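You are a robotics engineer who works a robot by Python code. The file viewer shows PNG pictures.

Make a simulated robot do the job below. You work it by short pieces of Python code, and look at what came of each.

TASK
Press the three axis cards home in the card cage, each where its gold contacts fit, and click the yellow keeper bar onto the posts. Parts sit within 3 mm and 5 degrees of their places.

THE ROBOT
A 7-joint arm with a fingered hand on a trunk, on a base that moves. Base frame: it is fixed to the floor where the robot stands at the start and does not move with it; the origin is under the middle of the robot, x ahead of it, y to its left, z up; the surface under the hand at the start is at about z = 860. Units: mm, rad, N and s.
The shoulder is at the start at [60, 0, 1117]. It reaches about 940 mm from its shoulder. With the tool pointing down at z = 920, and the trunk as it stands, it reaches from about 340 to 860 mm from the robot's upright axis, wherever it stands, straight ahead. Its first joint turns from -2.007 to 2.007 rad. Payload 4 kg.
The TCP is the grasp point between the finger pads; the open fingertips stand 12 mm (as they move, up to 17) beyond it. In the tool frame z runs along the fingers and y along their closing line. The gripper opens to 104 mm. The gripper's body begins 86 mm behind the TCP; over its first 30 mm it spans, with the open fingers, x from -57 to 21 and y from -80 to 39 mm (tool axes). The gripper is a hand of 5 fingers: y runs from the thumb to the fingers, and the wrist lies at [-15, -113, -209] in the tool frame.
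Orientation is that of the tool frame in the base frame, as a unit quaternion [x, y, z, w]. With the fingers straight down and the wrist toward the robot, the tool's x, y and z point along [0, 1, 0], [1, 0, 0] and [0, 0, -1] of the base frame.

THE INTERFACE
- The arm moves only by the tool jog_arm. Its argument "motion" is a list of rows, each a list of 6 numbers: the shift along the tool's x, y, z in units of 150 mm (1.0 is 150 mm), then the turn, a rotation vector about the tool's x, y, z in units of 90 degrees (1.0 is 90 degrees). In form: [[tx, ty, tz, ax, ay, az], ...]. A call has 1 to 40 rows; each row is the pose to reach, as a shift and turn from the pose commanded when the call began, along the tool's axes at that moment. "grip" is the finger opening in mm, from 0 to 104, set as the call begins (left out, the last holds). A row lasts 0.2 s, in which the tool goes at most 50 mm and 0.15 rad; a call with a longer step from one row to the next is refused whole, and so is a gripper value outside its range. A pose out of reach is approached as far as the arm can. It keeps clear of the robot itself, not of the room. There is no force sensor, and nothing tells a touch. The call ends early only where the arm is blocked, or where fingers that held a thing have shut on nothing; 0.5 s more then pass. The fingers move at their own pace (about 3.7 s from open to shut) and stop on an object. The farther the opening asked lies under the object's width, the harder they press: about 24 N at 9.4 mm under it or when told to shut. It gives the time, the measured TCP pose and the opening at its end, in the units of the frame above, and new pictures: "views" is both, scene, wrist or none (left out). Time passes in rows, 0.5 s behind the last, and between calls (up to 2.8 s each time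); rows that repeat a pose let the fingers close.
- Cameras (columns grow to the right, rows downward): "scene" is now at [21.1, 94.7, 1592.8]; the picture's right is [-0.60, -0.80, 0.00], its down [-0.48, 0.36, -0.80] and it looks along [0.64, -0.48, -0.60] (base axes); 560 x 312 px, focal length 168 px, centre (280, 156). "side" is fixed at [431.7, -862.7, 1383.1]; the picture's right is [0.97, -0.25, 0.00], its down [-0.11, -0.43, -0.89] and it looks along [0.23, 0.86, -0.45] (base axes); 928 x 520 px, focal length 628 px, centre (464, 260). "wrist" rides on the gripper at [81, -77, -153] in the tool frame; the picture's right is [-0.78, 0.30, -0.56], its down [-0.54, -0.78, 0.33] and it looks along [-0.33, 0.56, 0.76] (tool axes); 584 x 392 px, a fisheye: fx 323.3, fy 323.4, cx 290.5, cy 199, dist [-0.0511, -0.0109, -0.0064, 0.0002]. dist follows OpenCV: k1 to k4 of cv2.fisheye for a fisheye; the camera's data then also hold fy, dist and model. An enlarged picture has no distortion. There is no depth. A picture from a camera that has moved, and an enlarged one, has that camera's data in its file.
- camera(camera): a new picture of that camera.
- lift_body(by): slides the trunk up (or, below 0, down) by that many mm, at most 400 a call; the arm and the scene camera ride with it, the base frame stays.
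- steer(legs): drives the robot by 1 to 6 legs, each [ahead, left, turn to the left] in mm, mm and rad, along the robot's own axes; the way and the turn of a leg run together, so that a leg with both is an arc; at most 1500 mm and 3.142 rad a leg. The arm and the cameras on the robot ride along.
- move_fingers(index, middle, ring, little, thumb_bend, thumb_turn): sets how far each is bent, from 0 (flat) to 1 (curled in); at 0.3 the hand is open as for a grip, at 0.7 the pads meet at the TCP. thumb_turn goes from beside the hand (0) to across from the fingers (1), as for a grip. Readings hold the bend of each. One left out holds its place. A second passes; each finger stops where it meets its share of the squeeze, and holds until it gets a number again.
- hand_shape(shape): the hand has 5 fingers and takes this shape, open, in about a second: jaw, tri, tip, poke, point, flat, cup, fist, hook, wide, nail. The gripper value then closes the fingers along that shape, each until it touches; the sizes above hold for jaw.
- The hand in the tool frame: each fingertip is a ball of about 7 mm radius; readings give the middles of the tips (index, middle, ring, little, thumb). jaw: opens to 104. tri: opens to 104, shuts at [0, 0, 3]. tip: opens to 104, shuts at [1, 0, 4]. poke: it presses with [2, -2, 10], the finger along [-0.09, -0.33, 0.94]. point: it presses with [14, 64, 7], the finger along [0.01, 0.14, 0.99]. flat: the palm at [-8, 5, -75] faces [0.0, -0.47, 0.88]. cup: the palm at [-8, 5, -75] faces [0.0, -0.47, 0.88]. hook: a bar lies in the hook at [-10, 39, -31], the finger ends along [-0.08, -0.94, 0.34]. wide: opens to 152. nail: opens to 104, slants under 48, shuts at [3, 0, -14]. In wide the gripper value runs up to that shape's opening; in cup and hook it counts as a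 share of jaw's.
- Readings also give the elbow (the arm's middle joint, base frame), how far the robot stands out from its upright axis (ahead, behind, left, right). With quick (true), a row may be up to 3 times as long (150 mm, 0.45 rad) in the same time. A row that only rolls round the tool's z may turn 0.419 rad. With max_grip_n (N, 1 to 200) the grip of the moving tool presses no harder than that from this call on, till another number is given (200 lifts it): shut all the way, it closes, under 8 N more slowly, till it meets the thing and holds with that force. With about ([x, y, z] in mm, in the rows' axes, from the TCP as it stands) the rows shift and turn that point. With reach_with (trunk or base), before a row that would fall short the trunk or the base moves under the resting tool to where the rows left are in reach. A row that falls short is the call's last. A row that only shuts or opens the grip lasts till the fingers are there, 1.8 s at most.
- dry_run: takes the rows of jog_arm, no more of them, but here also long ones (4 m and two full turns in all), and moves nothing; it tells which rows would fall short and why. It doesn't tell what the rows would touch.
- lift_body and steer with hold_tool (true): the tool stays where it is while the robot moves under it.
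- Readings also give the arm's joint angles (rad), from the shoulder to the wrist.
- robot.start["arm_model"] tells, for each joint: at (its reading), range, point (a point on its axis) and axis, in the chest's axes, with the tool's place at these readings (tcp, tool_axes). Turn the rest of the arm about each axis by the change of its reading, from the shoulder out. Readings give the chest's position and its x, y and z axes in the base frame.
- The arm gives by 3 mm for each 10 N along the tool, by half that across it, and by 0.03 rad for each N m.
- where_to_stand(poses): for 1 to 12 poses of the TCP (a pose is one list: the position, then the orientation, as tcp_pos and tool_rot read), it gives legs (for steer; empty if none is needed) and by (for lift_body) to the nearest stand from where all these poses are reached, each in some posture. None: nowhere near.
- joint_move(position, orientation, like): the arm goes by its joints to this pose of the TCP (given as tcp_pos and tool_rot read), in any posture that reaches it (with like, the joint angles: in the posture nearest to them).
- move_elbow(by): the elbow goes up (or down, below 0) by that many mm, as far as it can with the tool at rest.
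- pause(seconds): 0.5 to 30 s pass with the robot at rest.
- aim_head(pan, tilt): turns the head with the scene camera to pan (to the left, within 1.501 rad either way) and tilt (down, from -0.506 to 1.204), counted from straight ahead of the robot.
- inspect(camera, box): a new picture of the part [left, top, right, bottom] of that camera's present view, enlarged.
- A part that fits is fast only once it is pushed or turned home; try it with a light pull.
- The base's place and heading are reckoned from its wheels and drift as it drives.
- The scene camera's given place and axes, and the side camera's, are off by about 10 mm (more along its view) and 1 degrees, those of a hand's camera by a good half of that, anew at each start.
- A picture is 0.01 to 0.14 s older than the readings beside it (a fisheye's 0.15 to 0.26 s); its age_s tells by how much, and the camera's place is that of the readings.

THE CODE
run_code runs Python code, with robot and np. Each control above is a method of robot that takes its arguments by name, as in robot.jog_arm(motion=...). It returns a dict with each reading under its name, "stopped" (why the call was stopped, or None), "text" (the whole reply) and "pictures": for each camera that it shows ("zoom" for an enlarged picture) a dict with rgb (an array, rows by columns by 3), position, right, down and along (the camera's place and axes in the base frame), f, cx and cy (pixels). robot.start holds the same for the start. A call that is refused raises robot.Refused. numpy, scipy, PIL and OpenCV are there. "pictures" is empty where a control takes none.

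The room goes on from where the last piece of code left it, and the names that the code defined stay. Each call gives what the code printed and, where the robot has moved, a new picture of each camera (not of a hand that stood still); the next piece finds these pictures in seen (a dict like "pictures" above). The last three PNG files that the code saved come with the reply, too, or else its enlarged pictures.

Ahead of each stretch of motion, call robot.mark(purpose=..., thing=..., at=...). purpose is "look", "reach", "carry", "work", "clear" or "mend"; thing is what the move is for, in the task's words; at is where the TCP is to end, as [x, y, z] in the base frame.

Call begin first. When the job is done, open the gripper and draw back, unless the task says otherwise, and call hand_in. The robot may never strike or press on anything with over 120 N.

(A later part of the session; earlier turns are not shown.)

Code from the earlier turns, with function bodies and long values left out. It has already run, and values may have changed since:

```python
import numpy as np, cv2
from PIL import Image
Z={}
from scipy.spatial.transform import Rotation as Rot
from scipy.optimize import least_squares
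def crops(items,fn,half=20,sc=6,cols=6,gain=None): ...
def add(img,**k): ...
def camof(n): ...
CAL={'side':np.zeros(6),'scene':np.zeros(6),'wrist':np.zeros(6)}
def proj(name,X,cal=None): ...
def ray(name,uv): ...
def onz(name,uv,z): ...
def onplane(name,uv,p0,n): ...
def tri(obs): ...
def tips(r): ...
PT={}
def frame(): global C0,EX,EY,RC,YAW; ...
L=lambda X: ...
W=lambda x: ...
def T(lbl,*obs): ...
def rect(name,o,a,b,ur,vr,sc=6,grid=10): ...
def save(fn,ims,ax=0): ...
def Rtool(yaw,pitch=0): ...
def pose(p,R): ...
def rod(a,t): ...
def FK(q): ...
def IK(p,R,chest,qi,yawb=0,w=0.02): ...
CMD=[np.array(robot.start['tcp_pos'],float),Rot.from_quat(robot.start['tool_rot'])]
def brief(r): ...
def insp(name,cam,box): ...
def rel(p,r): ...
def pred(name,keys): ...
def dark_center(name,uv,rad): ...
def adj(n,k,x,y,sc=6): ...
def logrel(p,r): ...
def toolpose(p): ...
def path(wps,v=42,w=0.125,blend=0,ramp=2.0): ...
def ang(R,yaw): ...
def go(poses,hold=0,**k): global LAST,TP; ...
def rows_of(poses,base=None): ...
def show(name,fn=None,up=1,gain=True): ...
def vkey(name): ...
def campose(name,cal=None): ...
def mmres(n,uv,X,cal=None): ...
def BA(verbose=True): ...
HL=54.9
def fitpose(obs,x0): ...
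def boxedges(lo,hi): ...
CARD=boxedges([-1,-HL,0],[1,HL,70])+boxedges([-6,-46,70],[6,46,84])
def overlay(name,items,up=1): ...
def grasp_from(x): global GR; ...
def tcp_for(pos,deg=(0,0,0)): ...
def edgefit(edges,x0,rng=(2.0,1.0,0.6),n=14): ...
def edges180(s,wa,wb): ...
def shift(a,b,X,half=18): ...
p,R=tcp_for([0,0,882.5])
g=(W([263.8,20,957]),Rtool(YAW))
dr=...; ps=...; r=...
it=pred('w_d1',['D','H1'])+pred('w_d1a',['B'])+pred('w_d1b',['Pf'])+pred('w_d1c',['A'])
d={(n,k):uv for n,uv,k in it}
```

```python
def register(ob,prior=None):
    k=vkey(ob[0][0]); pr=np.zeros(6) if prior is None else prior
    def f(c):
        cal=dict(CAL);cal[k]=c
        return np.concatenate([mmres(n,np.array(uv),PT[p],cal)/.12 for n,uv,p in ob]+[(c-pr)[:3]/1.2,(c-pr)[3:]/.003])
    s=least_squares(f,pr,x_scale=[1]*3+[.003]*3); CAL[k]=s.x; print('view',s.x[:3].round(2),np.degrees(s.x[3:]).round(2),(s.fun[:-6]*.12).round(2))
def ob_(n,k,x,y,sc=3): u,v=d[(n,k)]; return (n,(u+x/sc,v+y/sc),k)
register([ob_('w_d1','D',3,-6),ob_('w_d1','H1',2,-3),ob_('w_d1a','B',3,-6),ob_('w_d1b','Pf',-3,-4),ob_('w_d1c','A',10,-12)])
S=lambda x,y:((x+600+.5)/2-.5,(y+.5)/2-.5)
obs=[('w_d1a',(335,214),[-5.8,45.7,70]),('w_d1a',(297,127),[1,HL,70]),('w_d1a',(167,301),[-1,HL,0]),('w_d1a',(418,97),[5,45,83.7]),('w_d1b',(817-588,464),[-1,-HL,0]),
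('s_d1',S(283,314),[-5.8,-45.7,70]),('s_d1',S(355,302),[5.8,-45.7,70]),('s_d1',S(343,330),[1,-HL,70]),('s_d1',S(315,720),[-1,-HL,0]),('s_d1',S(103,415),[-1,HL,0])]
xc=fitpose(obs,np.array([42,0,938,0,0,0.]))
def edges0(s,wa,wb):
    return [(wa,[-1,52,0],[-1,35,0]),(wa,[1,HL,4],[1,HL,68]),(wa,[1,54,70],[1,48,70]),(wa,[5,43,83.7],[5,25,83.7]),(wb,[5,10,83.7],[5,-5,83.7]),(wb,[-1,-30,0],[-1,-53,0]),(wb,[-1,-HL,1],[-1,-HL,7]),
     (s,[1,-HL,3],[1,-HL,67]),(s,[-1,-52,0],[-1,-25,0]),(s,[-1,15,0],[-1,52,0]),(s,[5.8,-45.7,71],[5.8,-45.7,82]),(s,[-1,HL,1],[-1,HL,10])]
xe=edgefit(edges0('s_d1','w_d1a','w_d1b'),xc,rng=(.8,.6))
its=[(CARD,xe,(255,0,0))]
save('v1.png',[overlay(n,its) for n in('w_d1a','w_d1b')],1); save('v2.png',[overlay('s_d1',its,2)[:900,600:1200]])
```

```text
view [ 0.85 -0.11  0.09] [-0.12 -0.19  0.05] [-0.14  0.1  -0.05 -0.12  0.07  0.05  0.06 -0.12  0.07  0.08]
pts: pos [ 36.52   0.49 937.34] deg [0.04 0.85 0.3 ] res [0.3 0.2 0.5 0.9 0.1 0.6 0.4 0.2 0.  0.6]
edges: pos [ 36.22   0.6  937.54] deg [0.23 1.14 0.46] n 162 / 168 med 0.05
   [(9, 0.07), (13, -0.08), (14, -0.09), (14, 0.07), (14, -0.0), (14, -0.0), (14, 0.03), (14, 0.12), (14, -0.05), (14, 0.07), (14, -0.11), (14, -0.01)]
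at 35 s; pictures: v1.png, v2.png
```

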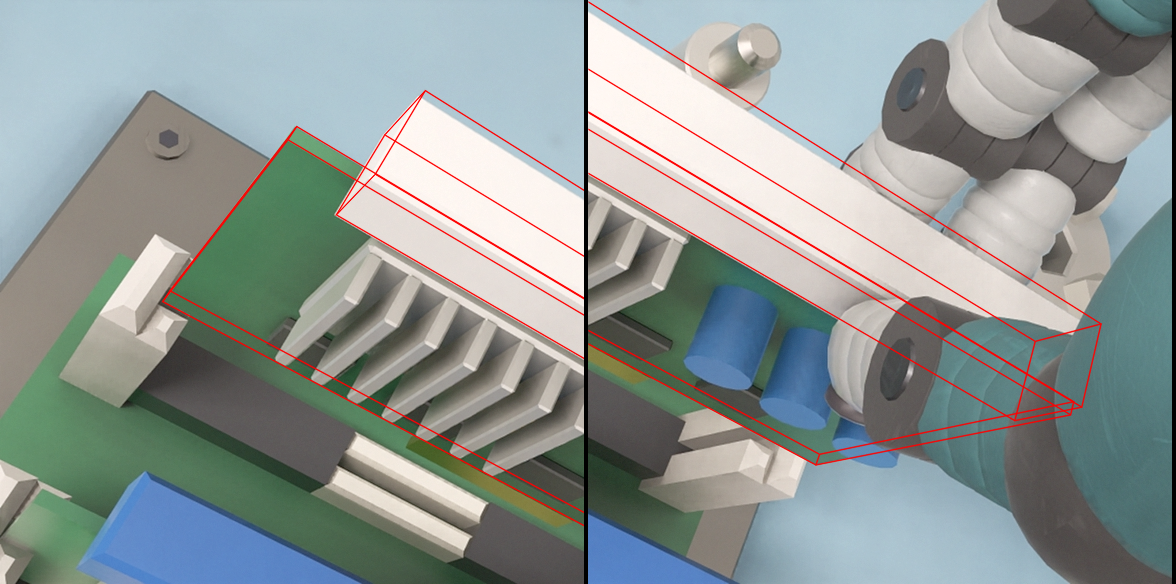

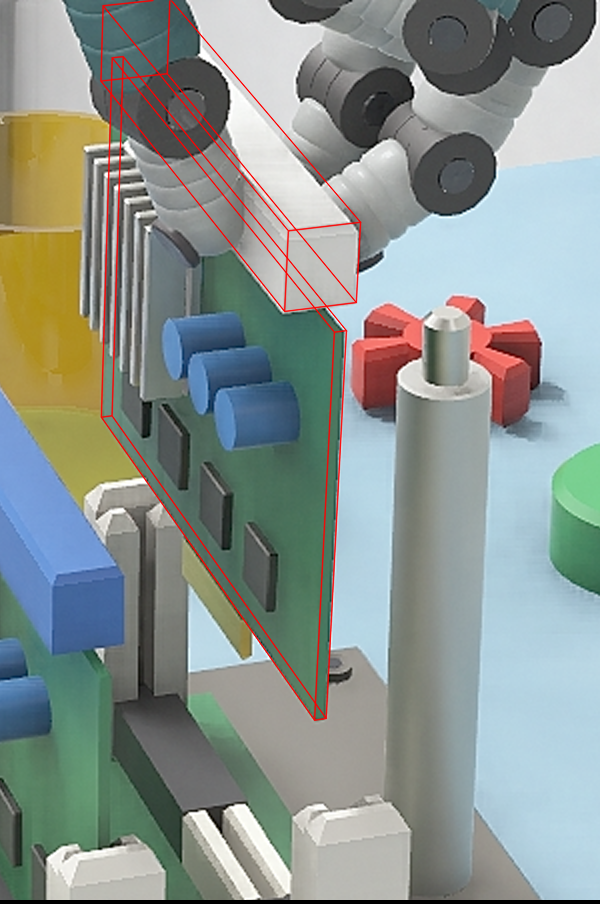

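```python
grasp_from((xe+xc)/2)
r=go(path([tcp_for([42,0,926.5])],v=10))
insp('s_d2','side',[450,225,550,345]); insp('w_d2a','wrist',[125,170,235,280]); insp('w_d2b','wrist',[225,195,345,320])
CAL[vkey('w_d2a')]=CAL[vkey('w_d1a')].copy()
def carried(x,a,b):
    Ra,ta=campose(a);Rb,tb=campose(b); D=Rb@Ra.T
    return np.concatenate([L(D@(W(x[:3])-ta)+tb),Rot.from_matrix(RC.T@D@RC@Rot.from_rotvec(x[3:]).as_matrix()).as_rotvec()])
xp=carried(xe,'w_d1a','w_d2a'); print('pred',xp[:3].round(2),np.degrees(xp[3:]).round(2))
x2=edgefit(edges0('s_d2','w_d2a','w_d2b'),xp,rng=(1.2,.8,.6))
if np.abs(x2[:2]-[42,0]).max()<1.6 and np.abs(x2[:3]-xp[:3]).max()<1 and np.abs(np.degrees(x2[3:])).max()<0.8:
    x2[3:]*=.5; grasp_from(x2)
    robot.mark(purpose='work',thing='white axis card',at=tcp_for([42,0,881])[0].tolist())
    r=go(path([tcp_for([42,0,922]),tcp_for([42,0,912]),tcp_for([42,0,891]),tcp_for([42,0,874])],v=[5,6,9,4]))
    insp('s_d3','side',[420,250,520,365]); insp('w_d3','wrist',[120,150,340,370])
    its=[(CARD,np.array([42,0,881.5,0,0,0]),(255,0,0)),(CARD,np.array([0,0,881.5,0,0,0]),(255,0,0))]
    save('v2.png',[overlay('s_d3',its,2)[:1000,700:1400],show('s_d3',up=2)[:1000,700:1400]],1); show('w_d3','w_d3.png')
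```

```text
rows 4 t 36.8 cmd [  44.55  -20.37 1009.16] cam [  44.89  -19.42 1006.98] read [  44.7  -19.1 1005.7] rot err [ 0.09  0.12 -0.04] grip 3.1
  tips [[4.6, 8.2, 5.0], [-9.5, 9.1, 4.1], [-24.5, -4.7, -65.9], [-36.4, -5.9, -70.8], [-2.3, -12.9, 2.9]] q [0.667, 0.311, 0.367, 2.023, 0.562, 0.241, -0.899] chest [155.3, 0.2, 1116.2]
pred [ 41.22   1.39 926.97] [ 0.28  0.06 -0.06]
edges: pos [ 41.6    0.7  925.59] deg [ 0.5  -0.34  0.68] n 66 / 168 med 0.24
   [(2, 0.15), (3, -0.17), (0, 9.0), (0, 9.0), (2, 0.03), (10, 0.15), (9, 0.01), (5, 0.16), (12, 0.17), (7, 0.01), (2, -0.75), (14, 0.06)]
at 37 s; pictures: scene, wrist, side, s_d2.png, w_d2a.png, w_d2b.png
```

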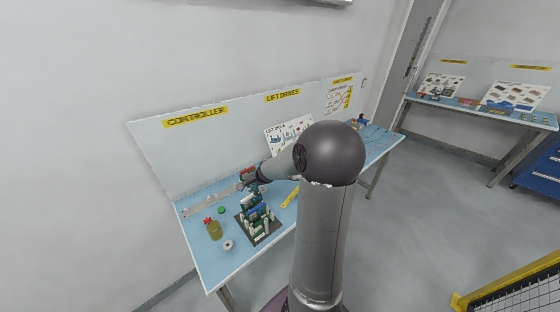

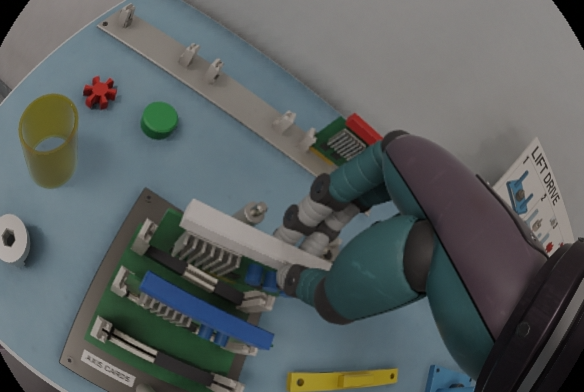

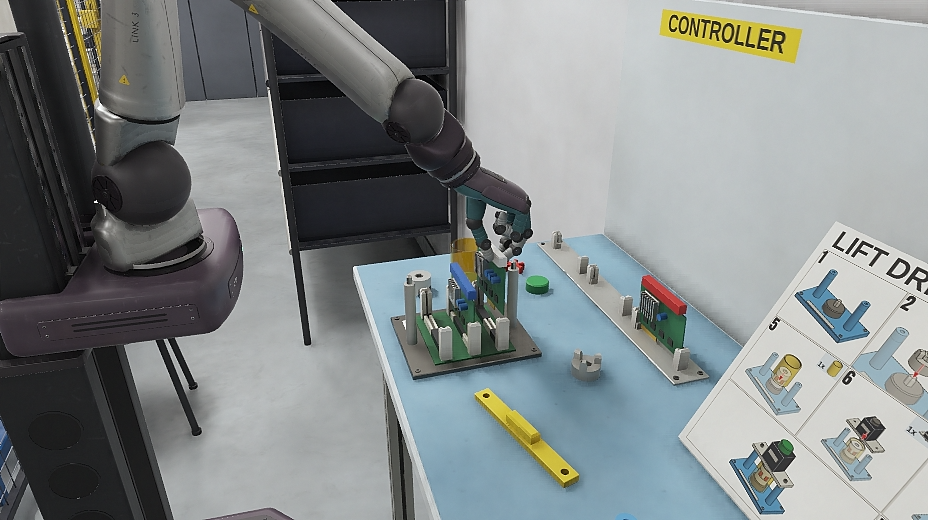

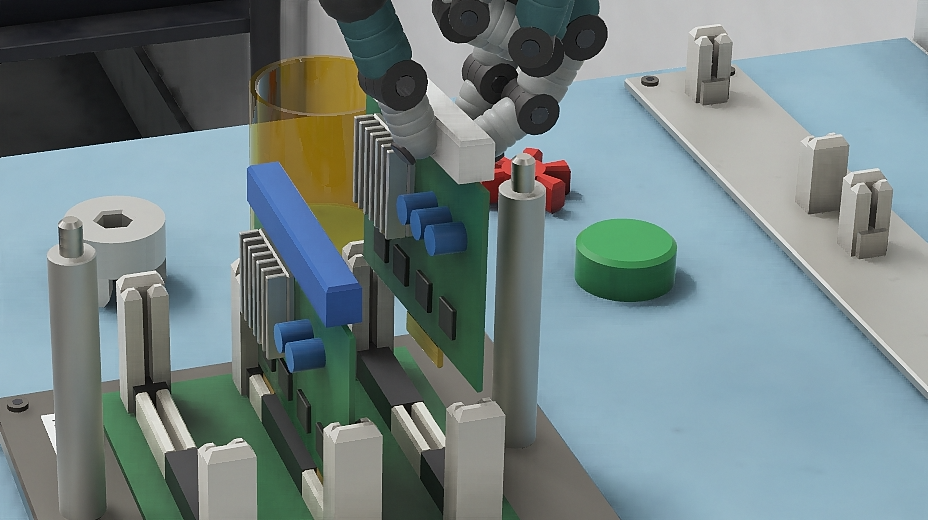

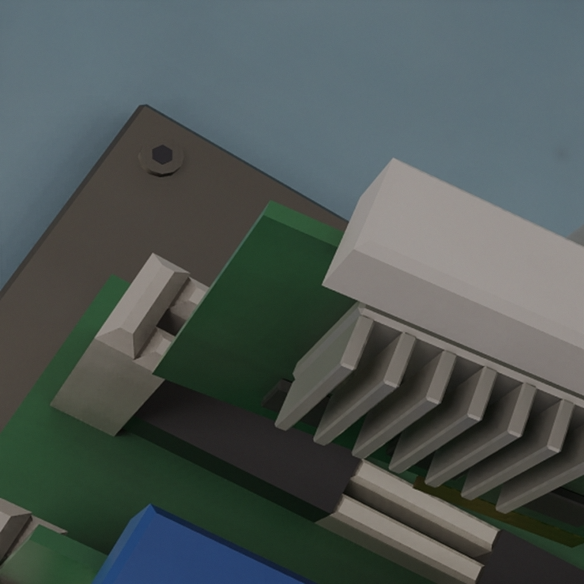

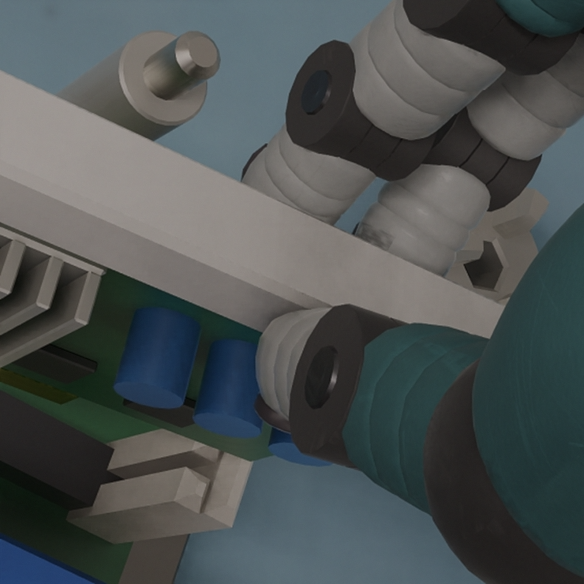

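```python
insp('s_d2n','side',[450,225,550,345]); insp('w_d2an','wrist',[125,170,235,280]); insp('w_d2bn','wrist',[225,195,345,320])
print(vkey('w_d2an'),vkey('w_d2a'))
CAL.setdefault(vkey('w_d2an'),CAL[vkey('w_d1a')].copy())
print(proj('w_d2a',PT['B']),proj('w_d2b',PT['Pf']))
register([('w_d2a',(162.3,154.3),'B'),('w_d2b',(202.5,52.5),'Pf')],CAL[vkey('w_d1a')])
obs=[('w_d2a',(322,285),[-5.8,45.7,70]),('w_d2a',(271,200),[1,HL,70]),('w_d2a',(154,375),[-1,HL,0]),('w_d2a',(394,158),[5,45,83.7]),('w_d2b',(251,461),[-1,-HL,0]),
('s_d2',(458,185),[-5.8,-45.7,70]),('s_d2',(493,179),[5.8,-45.7,70]),('s_d2',(488,193),[1,-HL,70]),('s_d2',(477,391),[-1,-HL,0]),('s_d2',(363,257),[-1,HL,0])]
xc=fitpose(obs,np.array([42,0,926,0,0,0.]))
xe=edgefit(edges0('s_d2','w_d2a','w_d2b'),xc,rng=(.8,.6))
xn=edgefit(edges0('s_d2n','w_d2an','w_d2bn'),xc,rng=(.8,.6))
its=[(CARD,xe,(255,0,0))]
save('v1.png',[overlay(n,its) for n in('w_d2an','w_d2bn')],1); save('v2.png',[overlay('s_d2n',its,2)[:900,600:1200],show('s_d2n',up=2)[:900,600:1200]],1)
```

```text
(np.float64(586.2), np.float64(-23.8), np.float64(1158.7)) (np.float64(586.2), np.float64(-23.8), np.float64(1158.7))
[161.68397165 149.47035667] [199.60105313  46.3525261 ]
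view [ 0.28 -0.84  0.68] [-0.07 -0.17  0.05] [ 0.02  0.   -0.02 -0.01]
pts: pos [ 38.54  -3.39 923.86] deg [-2.8   1.13  4.63] res [0.5 0.5 1.  0.5 2.  0.1 0.4 0.7 0.5 5. ]
edges: pos [ 37.73  -2.7  925.04] deg [-1.9   1.77  5.04] n 124 / 168 med 0.26
   [(13, 0.16), (13, 0.07), (14, -0.48), (14, -0.04), (14, 0.36), (4, -0.3), (0, 9.0), (13, 0.42), (14, -0.04), (8, 0.43), (14, -0.15), (3, -0.67)]
edges: pos [ 37.71  -2.62 925.15] deg [-1.79  1.74  5.09] n 124 / 168 med 0.25
   [(13, 0.18), (13, 0.04), (14, -0.46), (14, -0.04), (14, 0.35), (4, -0.33), (0, 9.0), (13, 0.42), (14, -0.05), (9, 0.41), (14, -0.14), (2, -0.99)]
at 37 s; pictures: w_d2bn.png, v1.png, v2.png
```

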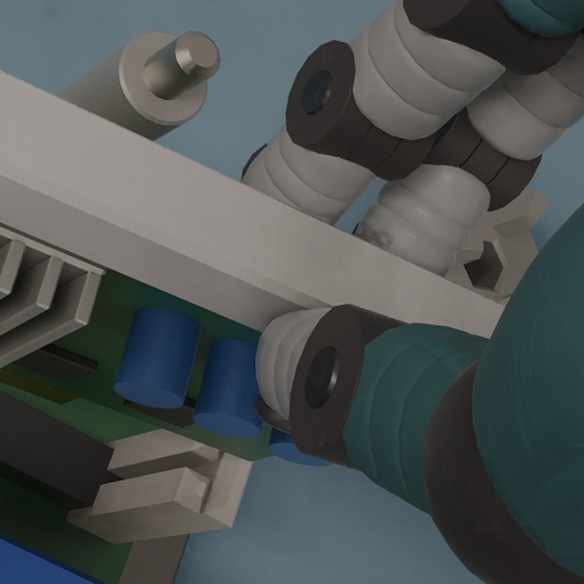

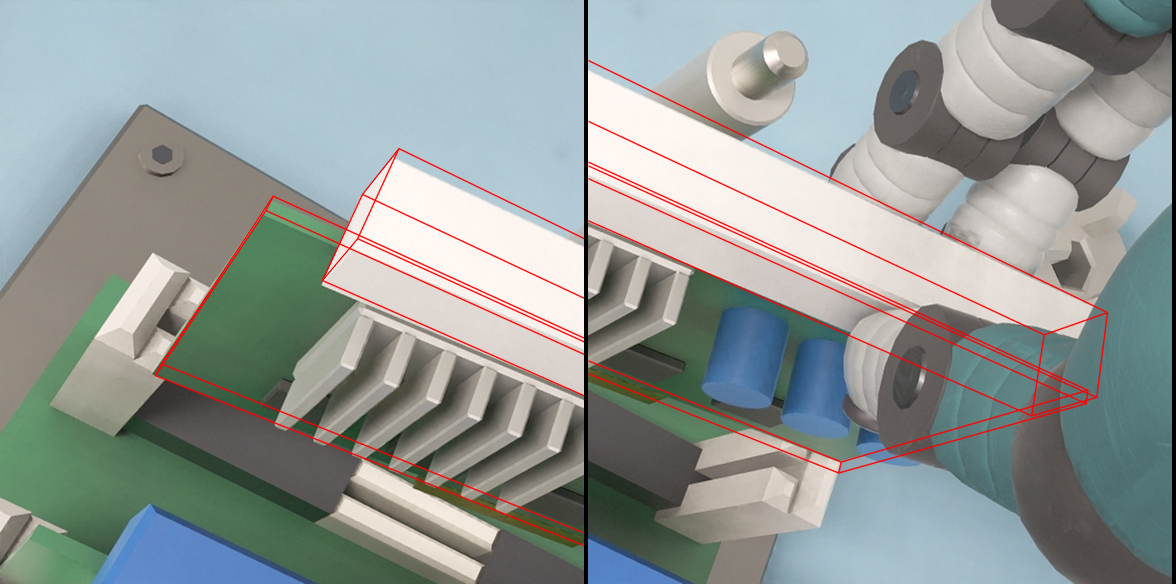

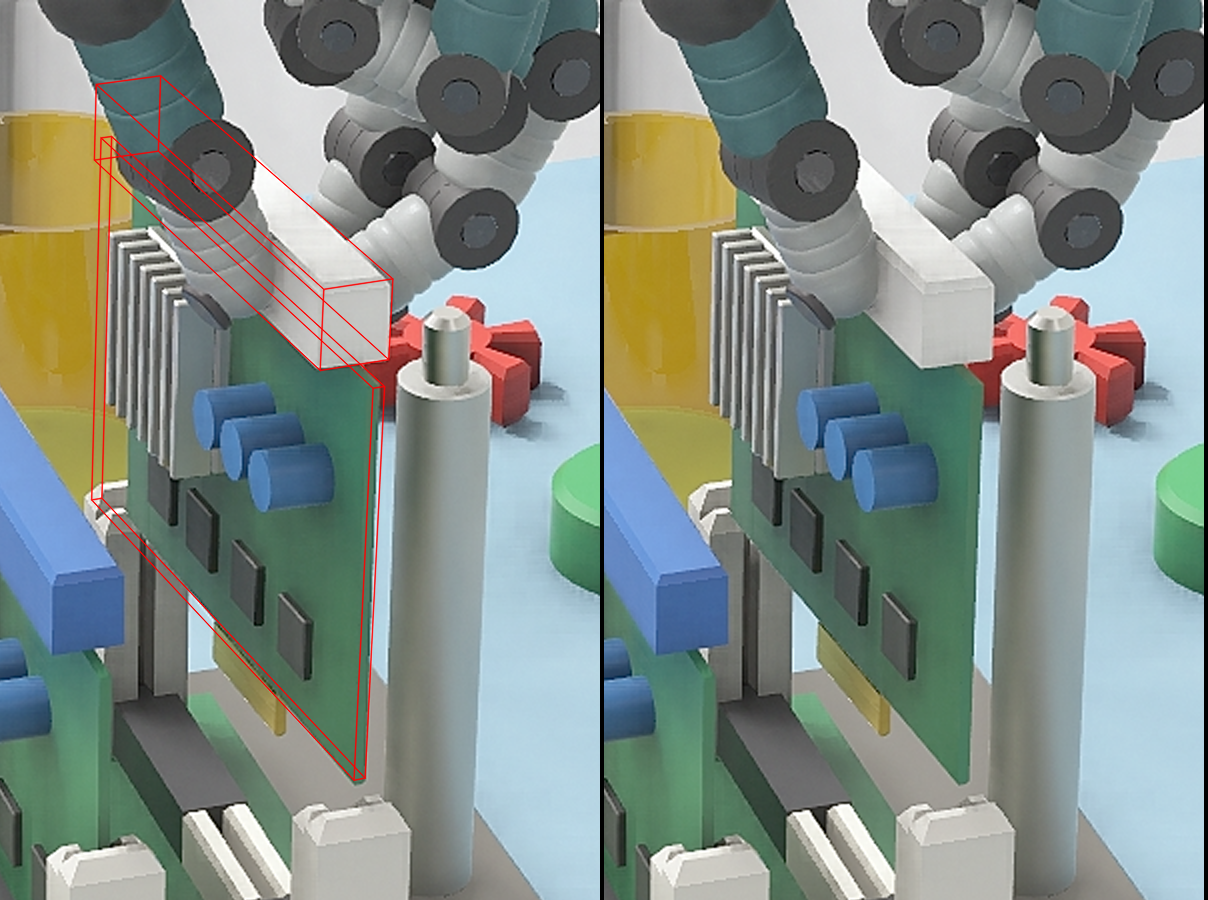

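```python
print([Z[n]['age_s'] for n in('s_d2','w_d2a','s_d2n','w_d2an')])
r=robot.pause(seconds=0.5); brief(r)
insp('s_d3','side',[450,225,550,345]); insp('w_d3a','wrist',[125,170,235,280]); insp('w_d3b','wrist',[225,195,345,320])
CAL.setdefault(vkey('w_d3a'),CAL[vkey('w_d2a')].copy()); print(vkey('w_d3a'))
its=[(CARD,np.array([42,0,926.5,0,0,0]),(255,0,0))]
save('v1.png',[overlay(n,its) for n in('w_d3a','w_d3b')],1); save('v2.png',[overlay('s_d3',its,2)[:900,600:1200],overlay('s_d2',its,2)[:900,600:1200]],1)
```

```text
[0.039, 0.181, 0.039, 0.181]
{'stopped': None, 't': 37.3, 'tcp_pos': [668.6, -101.5, 1005.8], 'tool_rot': [0.693, 0.721, 0.006, 0.006], 'grip_width': 3.1, 'bend': [0.69, 0.7, 1.0, 1.0, 0.66, 1.0], 'fingertips': [[9.3, 5.5, 4.0], [-10.2, 7.8, 3.0], [-24.5, -4.7, -65.9], [-36.4, -5.9, -70.8], [-1.2, -13.0, 3.0]], 'joint angles': [0.667, 0.311, 0.367, 2.023, 0.562, 0.241, -0.899], 'elbow': [297.4, -66.8, 1451.2], 'robot x, y, heading': [152.7, 1.1, -0.0], 'chest position': [155.3, 0.2, 1116.2]}
(np.float64(586.2), np.float64(-23.8), np.float64(1158.8))
at 37 s; pictures: scene, wrist, side, w_d3b.png, v1.png, v2.png
```

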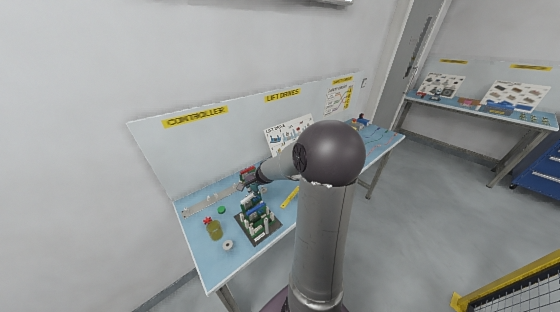

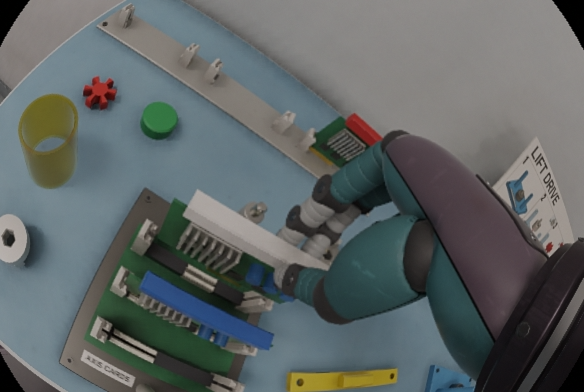

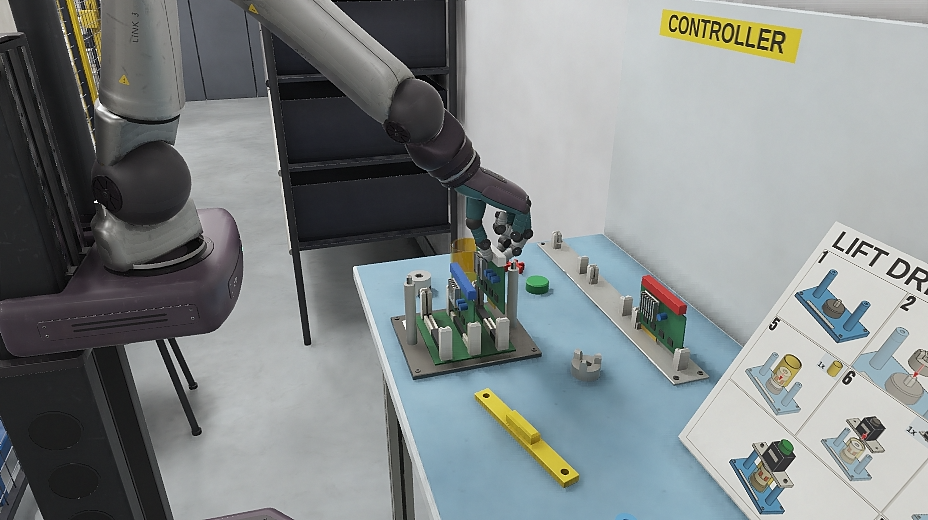

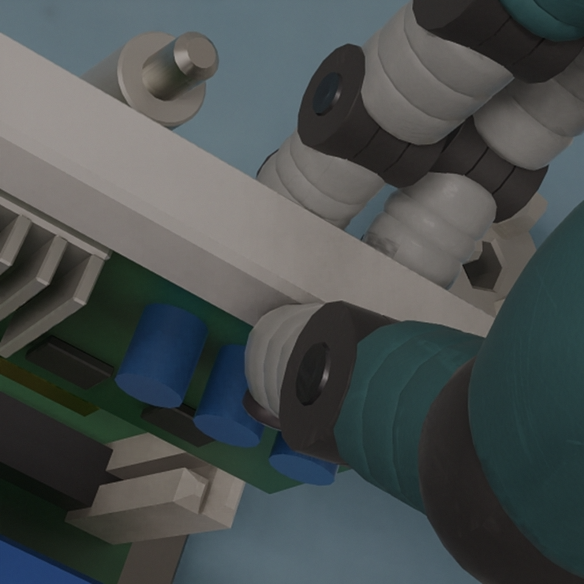

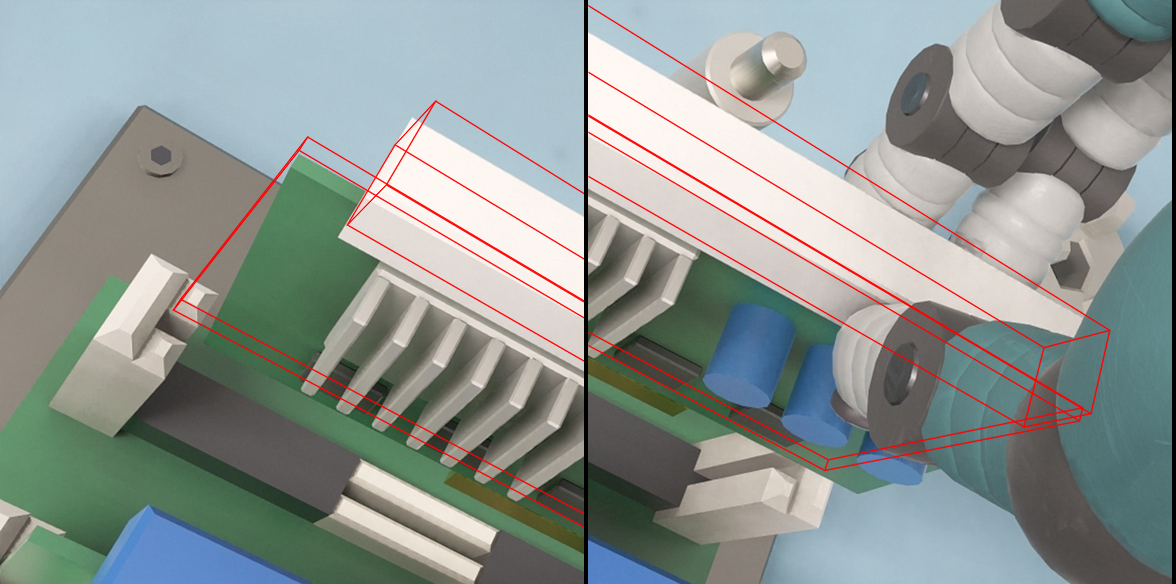

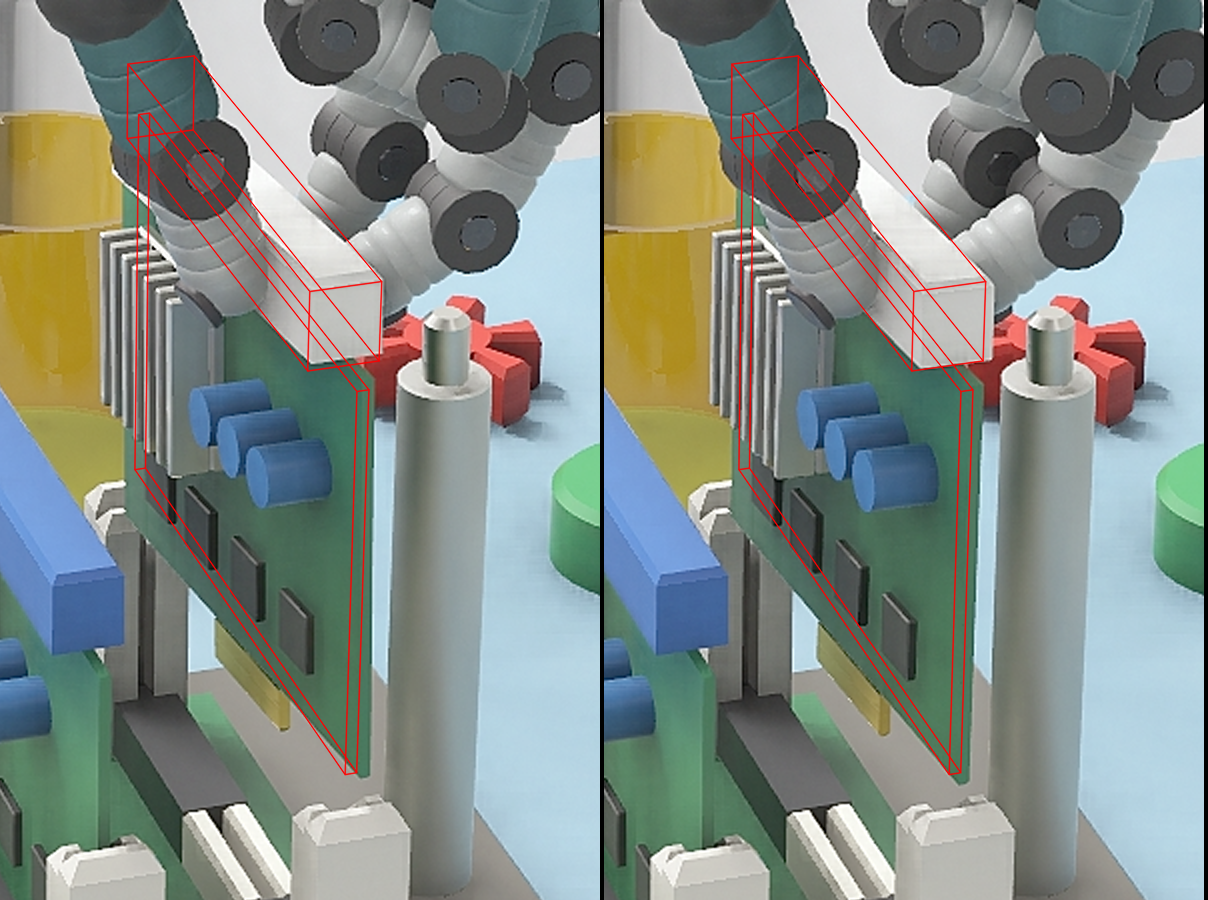

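```python
insp('s_d4','side',[450,225,550,345]); insp('w_d4a','wrist',[125,170,235,280]); insp('w_d4b','wrist',[225,195,345,320])
CAL.setdefault(vkey('w_d4a'),CAL[vkey('w_d2a')].copy())
obs=[('w_d3a',(338,236),[-5.8,45.7,70]),('w_d3a',(299,153),[1,HL,70]),('w_d3a',(205,343),[-1,HL,0]),('w_d3a',(413,118),[5,45,83.7]),('w_d3b',(273,494),[-1,-HL,0]),
('s_d3',S(309,364),[-5.8,-45.7,70]),('s_d3',S(380,353),[5.8,-45.7,70]),('s_d3',S(374,379),[1,-HL,70]),('s_d3',S(360,778),[-1,-HL,0]),('s_d3',S(125,513),[-1,HL,0])]
xc=fitpose(obs,np.array([42,0,926,0,0,0.]))
xe=edgefit(edges0('s_d3','w_d3a','w_d3b'),xc,rng=(.8,.6))
its=[(CARD,xe,(255,0,0))]
save('v1.png',[overlay(n,its) for n in('w_d4a','w_d4b')],1); save('v2.png',[overlay('s_d4',its,2)[:900,600:1200]],1)
```

```text
pts: pos [ 41.25  -6.09 924.58] deg [-4.71  1.09 -0.19] res [0.4 0.1 0.8 0.7 1.2 0.6 0.2 0.4 1.2 3. ]
edges: pos [ 41.99  -6.08 924.38] deg [-4.82  0.67 -0.03] n 128 / 168 med 0.12
   [(8, -0.44), (14, 0.01), (14, 0.06), (14, 0.12), (14, -0.3), (6, 0.08), (1, 0.14), (14, -0.07), (14, 0.02), (2, -0.3), (14, 0.06), (13, -0.05)]
at 37 s; pictures: w_d4b.png, v1.png, v2.png
```

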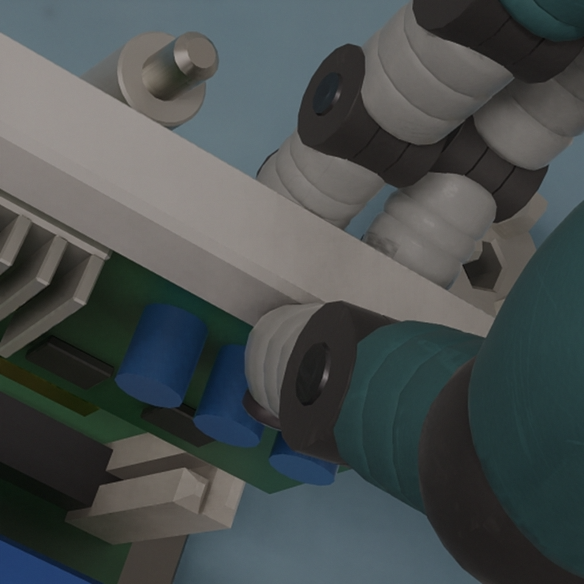

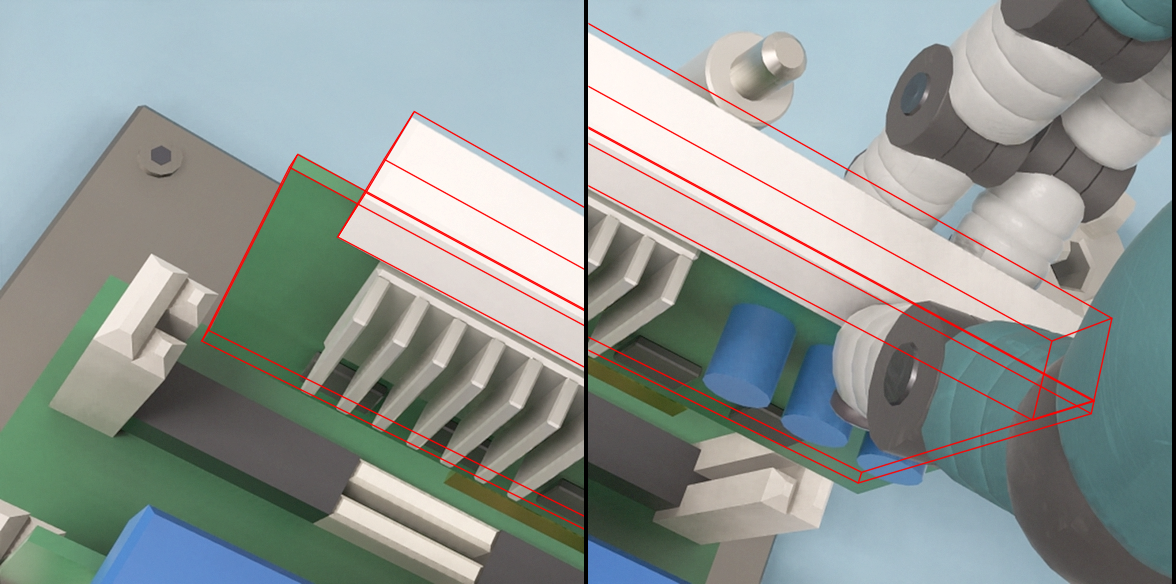

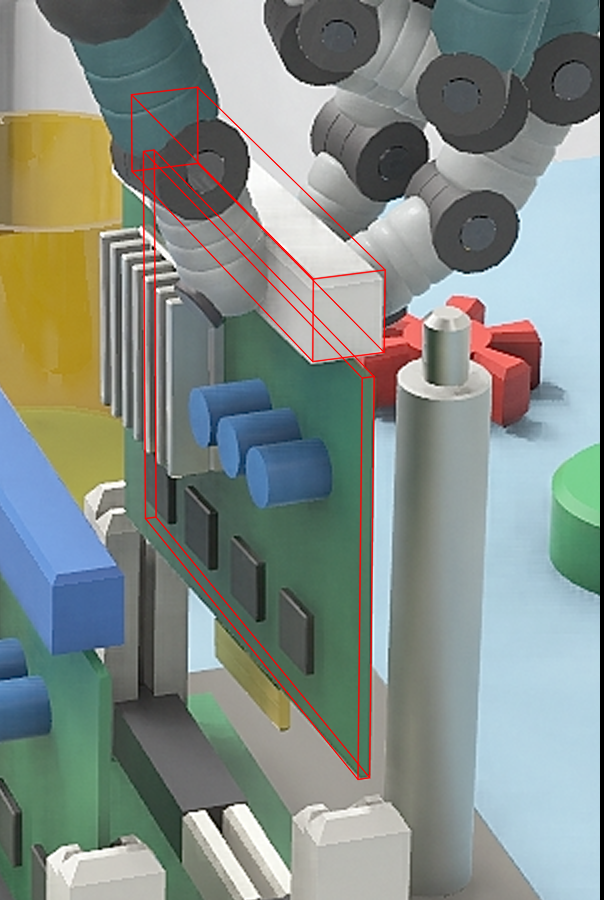

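```python
xm=np.array([41.3,-6.1,924.5,np.radians(-4.8),np.radians(0.3),np.radians(0.4)])
grasp_from(xm)
robot.mark(purpose='mend',thing='white axis card',at=tcp_for([42,0,929])[0].tolist())
r=go(path([tcp_for([41.8,-3,929],(-2,0,0)),tcp_for([42,0,929])],v=6,w=0.05,ramp=1),grip=0,max_grip_n=12)
def look0(tag,sbox=[450,225,550,345],ref='w_d2a'):
    n=('s_'+tag,'w_'+tag+'a','w_'+tag+'b')
    insp(n[0],'side',sbox); insp(n[1],'wrist',[125,170,235,280]); insp(n[2],'wrist',[225,195,345,320])
    CAL.setdefault(vkey(n[1]),CAL[vkey(ref)].copy()); return n
n=look0('d5')
its=[(CARD,np.array([42,0,929,0,0,0]),(255,0,0))]
save('v1.png',[overlay(m,its) for m in n[1:]],1); save('v2.png',[overlay(n[0],its,2)[:900,600:1200]],1)
Image.fromarray(r['pictures']['wrist']['rgb']).save('v3.png')
```

```text
rows 3 t 38.4 cmd [  44.69  -21.33 1012.19] cam [  45.98  -19.6  1011.55] read [  44.7  -19.8 1011. ] rot err [0.11 0.01 0.04] grip 3.8
  tips [[9.3, 5.5, 4.0], [-8.3, 9.0, 3.8], [-24.5, -4.7, -65.9], [-36.4, -5.9, -70.8], [0.0, -14.0, 2.3]] q [0.777, 0.328, 0.445, 2.004, 0.651, 0.304, -0.97] chest [155.3, 0.1, 1116.2]
at 38 s; pictures: scene, wrist, side, v1.png, v2.png, v3.png
```

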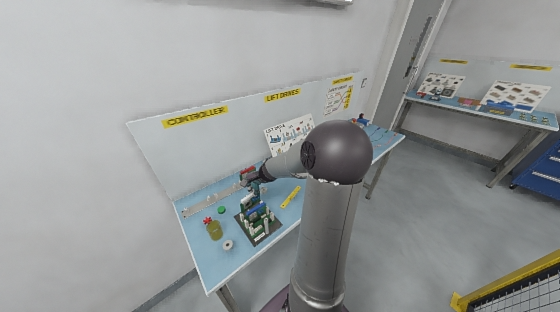

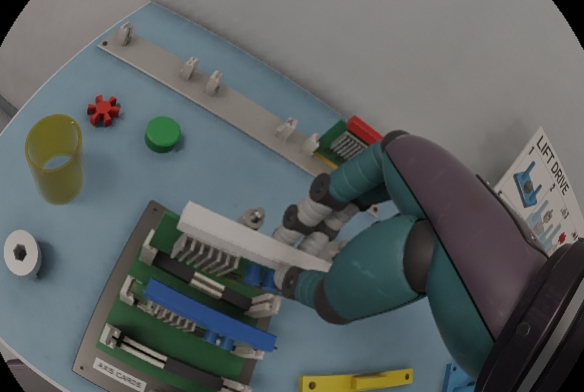

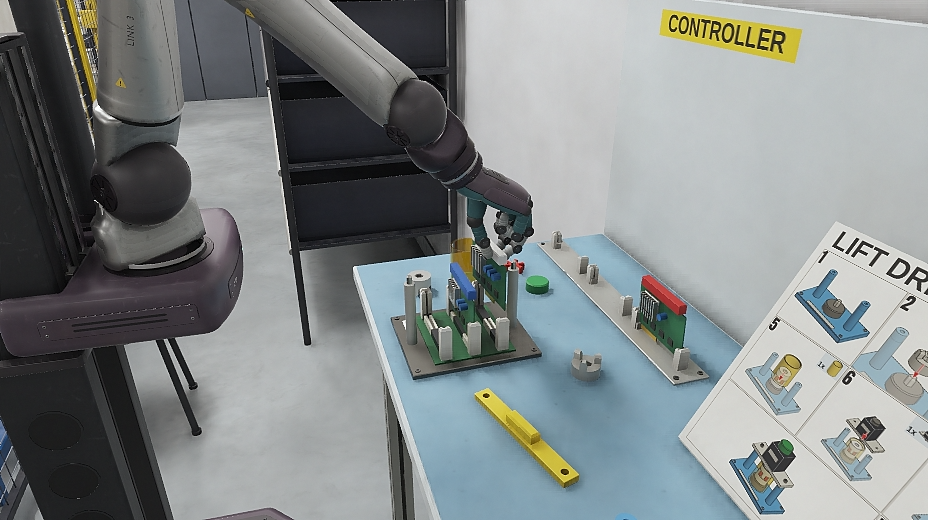

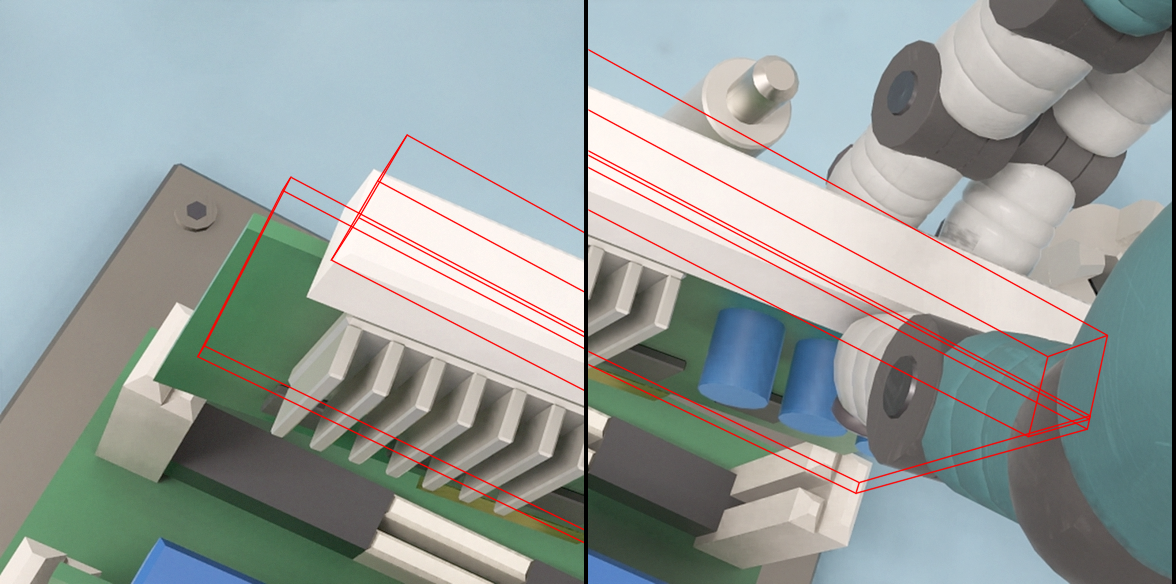

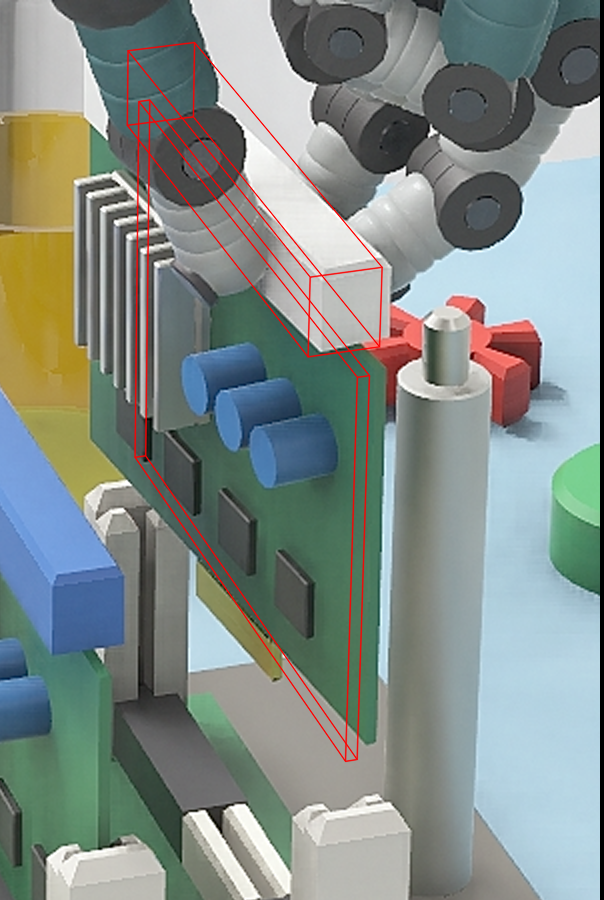

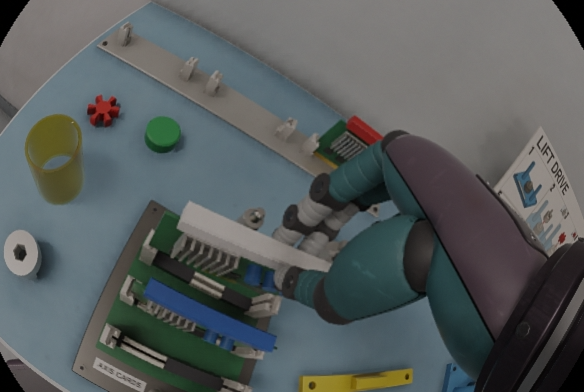

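```python
print(proj('w_d5a',PT['B']),proj('w_d5b',PT['Pf']))
register([('w_d5a',(196.5,211),'B'),('w_d5b',(191,77),'Pf')],CAL[vkey('w_d2a')])
obs=[('w_d5a',(306,295),[-5.8,45.7,70]),('w_d5a',(252,214),[1,HL,70]),('w_d5a',(153,380),[-1,HL,0]),('w_d5a',(374,169),[5,45,83.7]),('w_d5b',(845-588,454),[-1,-HL,0]),
('s_d5',S(319,351),[-5.8,-45.7,70]),('s_d5',S(389,338),[5.8,-45.7,70]),('s_d5',S(384,366),[1,-HL,70]),('s_d5',S(367,744),[-1,-HL,0]),('s_d5',S(90,437),[-1,HL,0]),('s_d5',S(90,122),[-1,HL,70])]
xc=fitpose(obs,np.array([42,0,926,0,0,0.]))
xe=edgefit(edges0(*n),xc,rng=(.8,.6))
n2=look0('d6',ref='w_d5a')
xe2=edgefit(edges0(*n2),xc,rng=(.8,.6))
its=[(CARD,xe,(255,0,0))]
save('v1.png',[overlay(m,its) for m in n2[1:]],1); save('v2.png',[overlay(n2[0],its,2)[:900,600:1200]],1)
```

```text
[197.7547131  215.08186033] [192.00612199  81.51200544]
view [ 0.34 -0.35  0.81] [-0.12 -0.14  0.02] [ 0.    0.01 -0.   -0.  ]
pts: pos [ 40.73   3.56 930.6 ] deg [ 1.78 -1.02  6.36] res [0.2 0.3 0.4 1.  0.1 0.5 0.4 0.5 0.4 0.3 5.9]
edges: pos [ 40.27   3.13 931.47] deg [ 1.44 -0.38  6.28] n 149 / 168 med 0.1
   [(8, -0.18), (13, -0.28), (8, 0.37), (14, 0.06), (14, 0.04), (14, 0.12), (8, 0.3), (14, -0.02), (14, 0.05), (14, 0.01), (14, 0.15), (14, 0.01)]
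edges: pos [ 40.26   3.12 931.46] deg [ 1.4  -0.36  6.28] n 151 / 168 med 0.09
   [(9, -0.19), (13, -0.29), (9, 0.4), (14, 0.06), (14, 0.03), (14, 0.13), (8, 0.29), (14, -0.02), (14, 0.05), (14, 0.06), (14, 0.16), (14, 0.01)]
at 38 s; pictures: w_d6b.png, v1.png, v2.png
```

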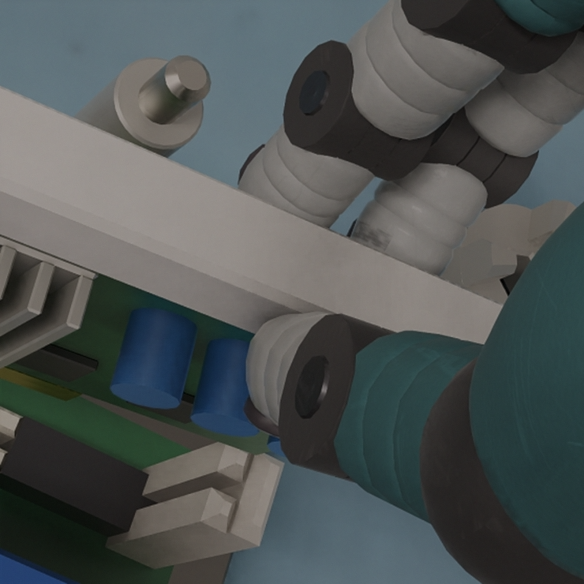

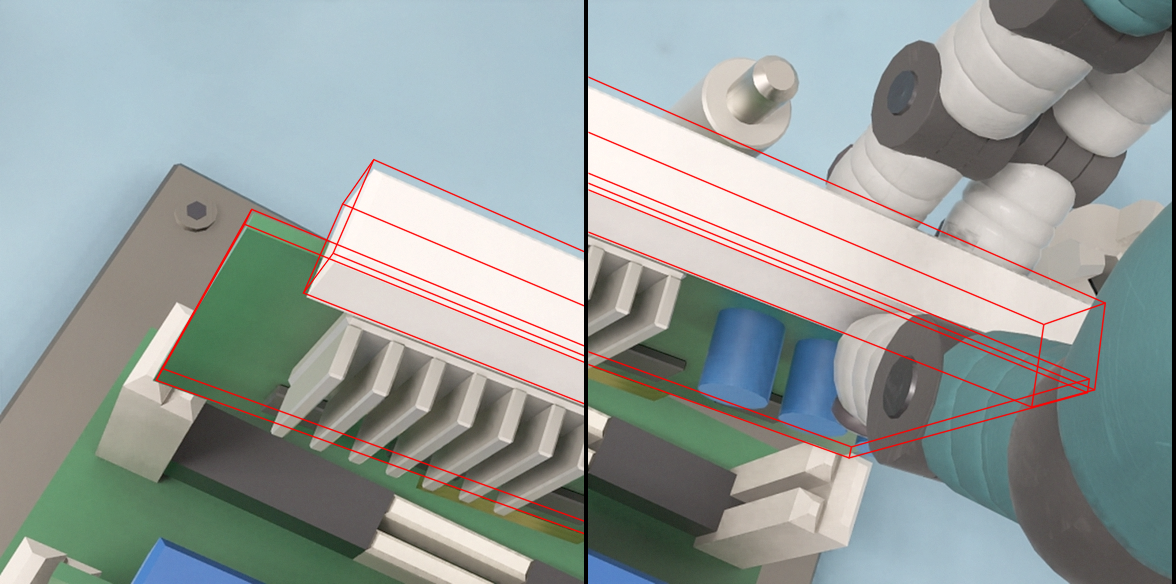

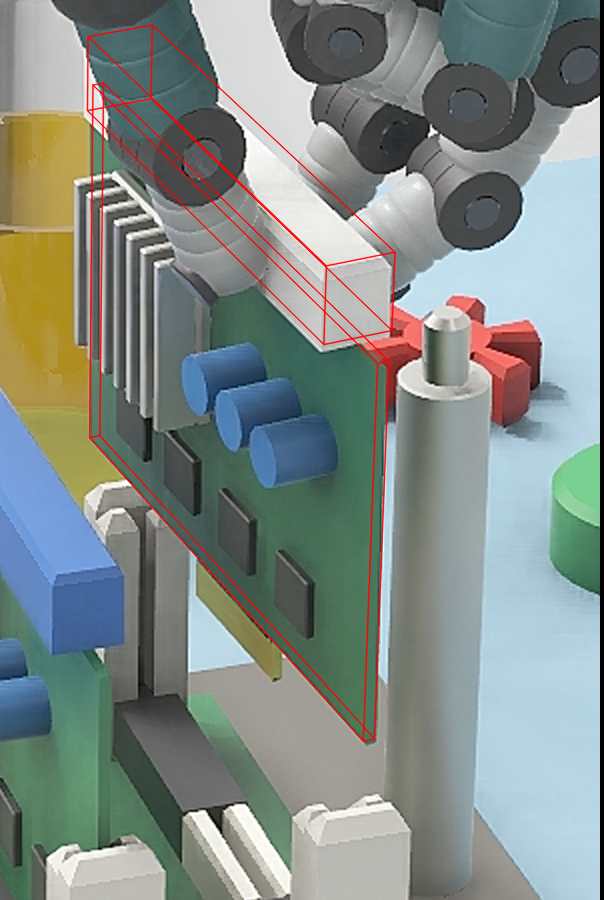

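```python
r=robot.pause(seconds=0.5); brief(r)
n=look0('d7',ref='w_d5a')
save('v1.png',[overlay(m,its) for m in n[1:]],1); save('v2.png',[overlay(n[0],its,2)[:900,600:1200]],1)
```

```text
{'stopped': None, 't': 38.9, 'tcp_pos': [668.6, -102.2, 1010.9], 'tool_rot': [0.695, 0.718, 0.038, -0.02], 'grip_width': 3.9, 'bend': [0.69, 0.69, 1.0, 1.0, 0.66, 1.0], 'fingertips': [[9.3, 5.5, 4.0], [-7.5, 8.3, 4.0], [-24.5, -4.7, -65.9], [-36.4, -5.9, -70.8], [0.0, -14.0, 2.3]], 'joint angles': [0.777, 0.33, 0.447, 2.004, 0.651, 0.304, -0.972], 'elbow': [294.5, -76.6, 1446.6], 'robot x, y, heading': [152.7, 1.1, -0.0], 'chest position': [155.3, 0.1, 1116.2]}
at 39 s; pictures: scene, wrist, side, w_d7b.png, v1.png, v2.png
```

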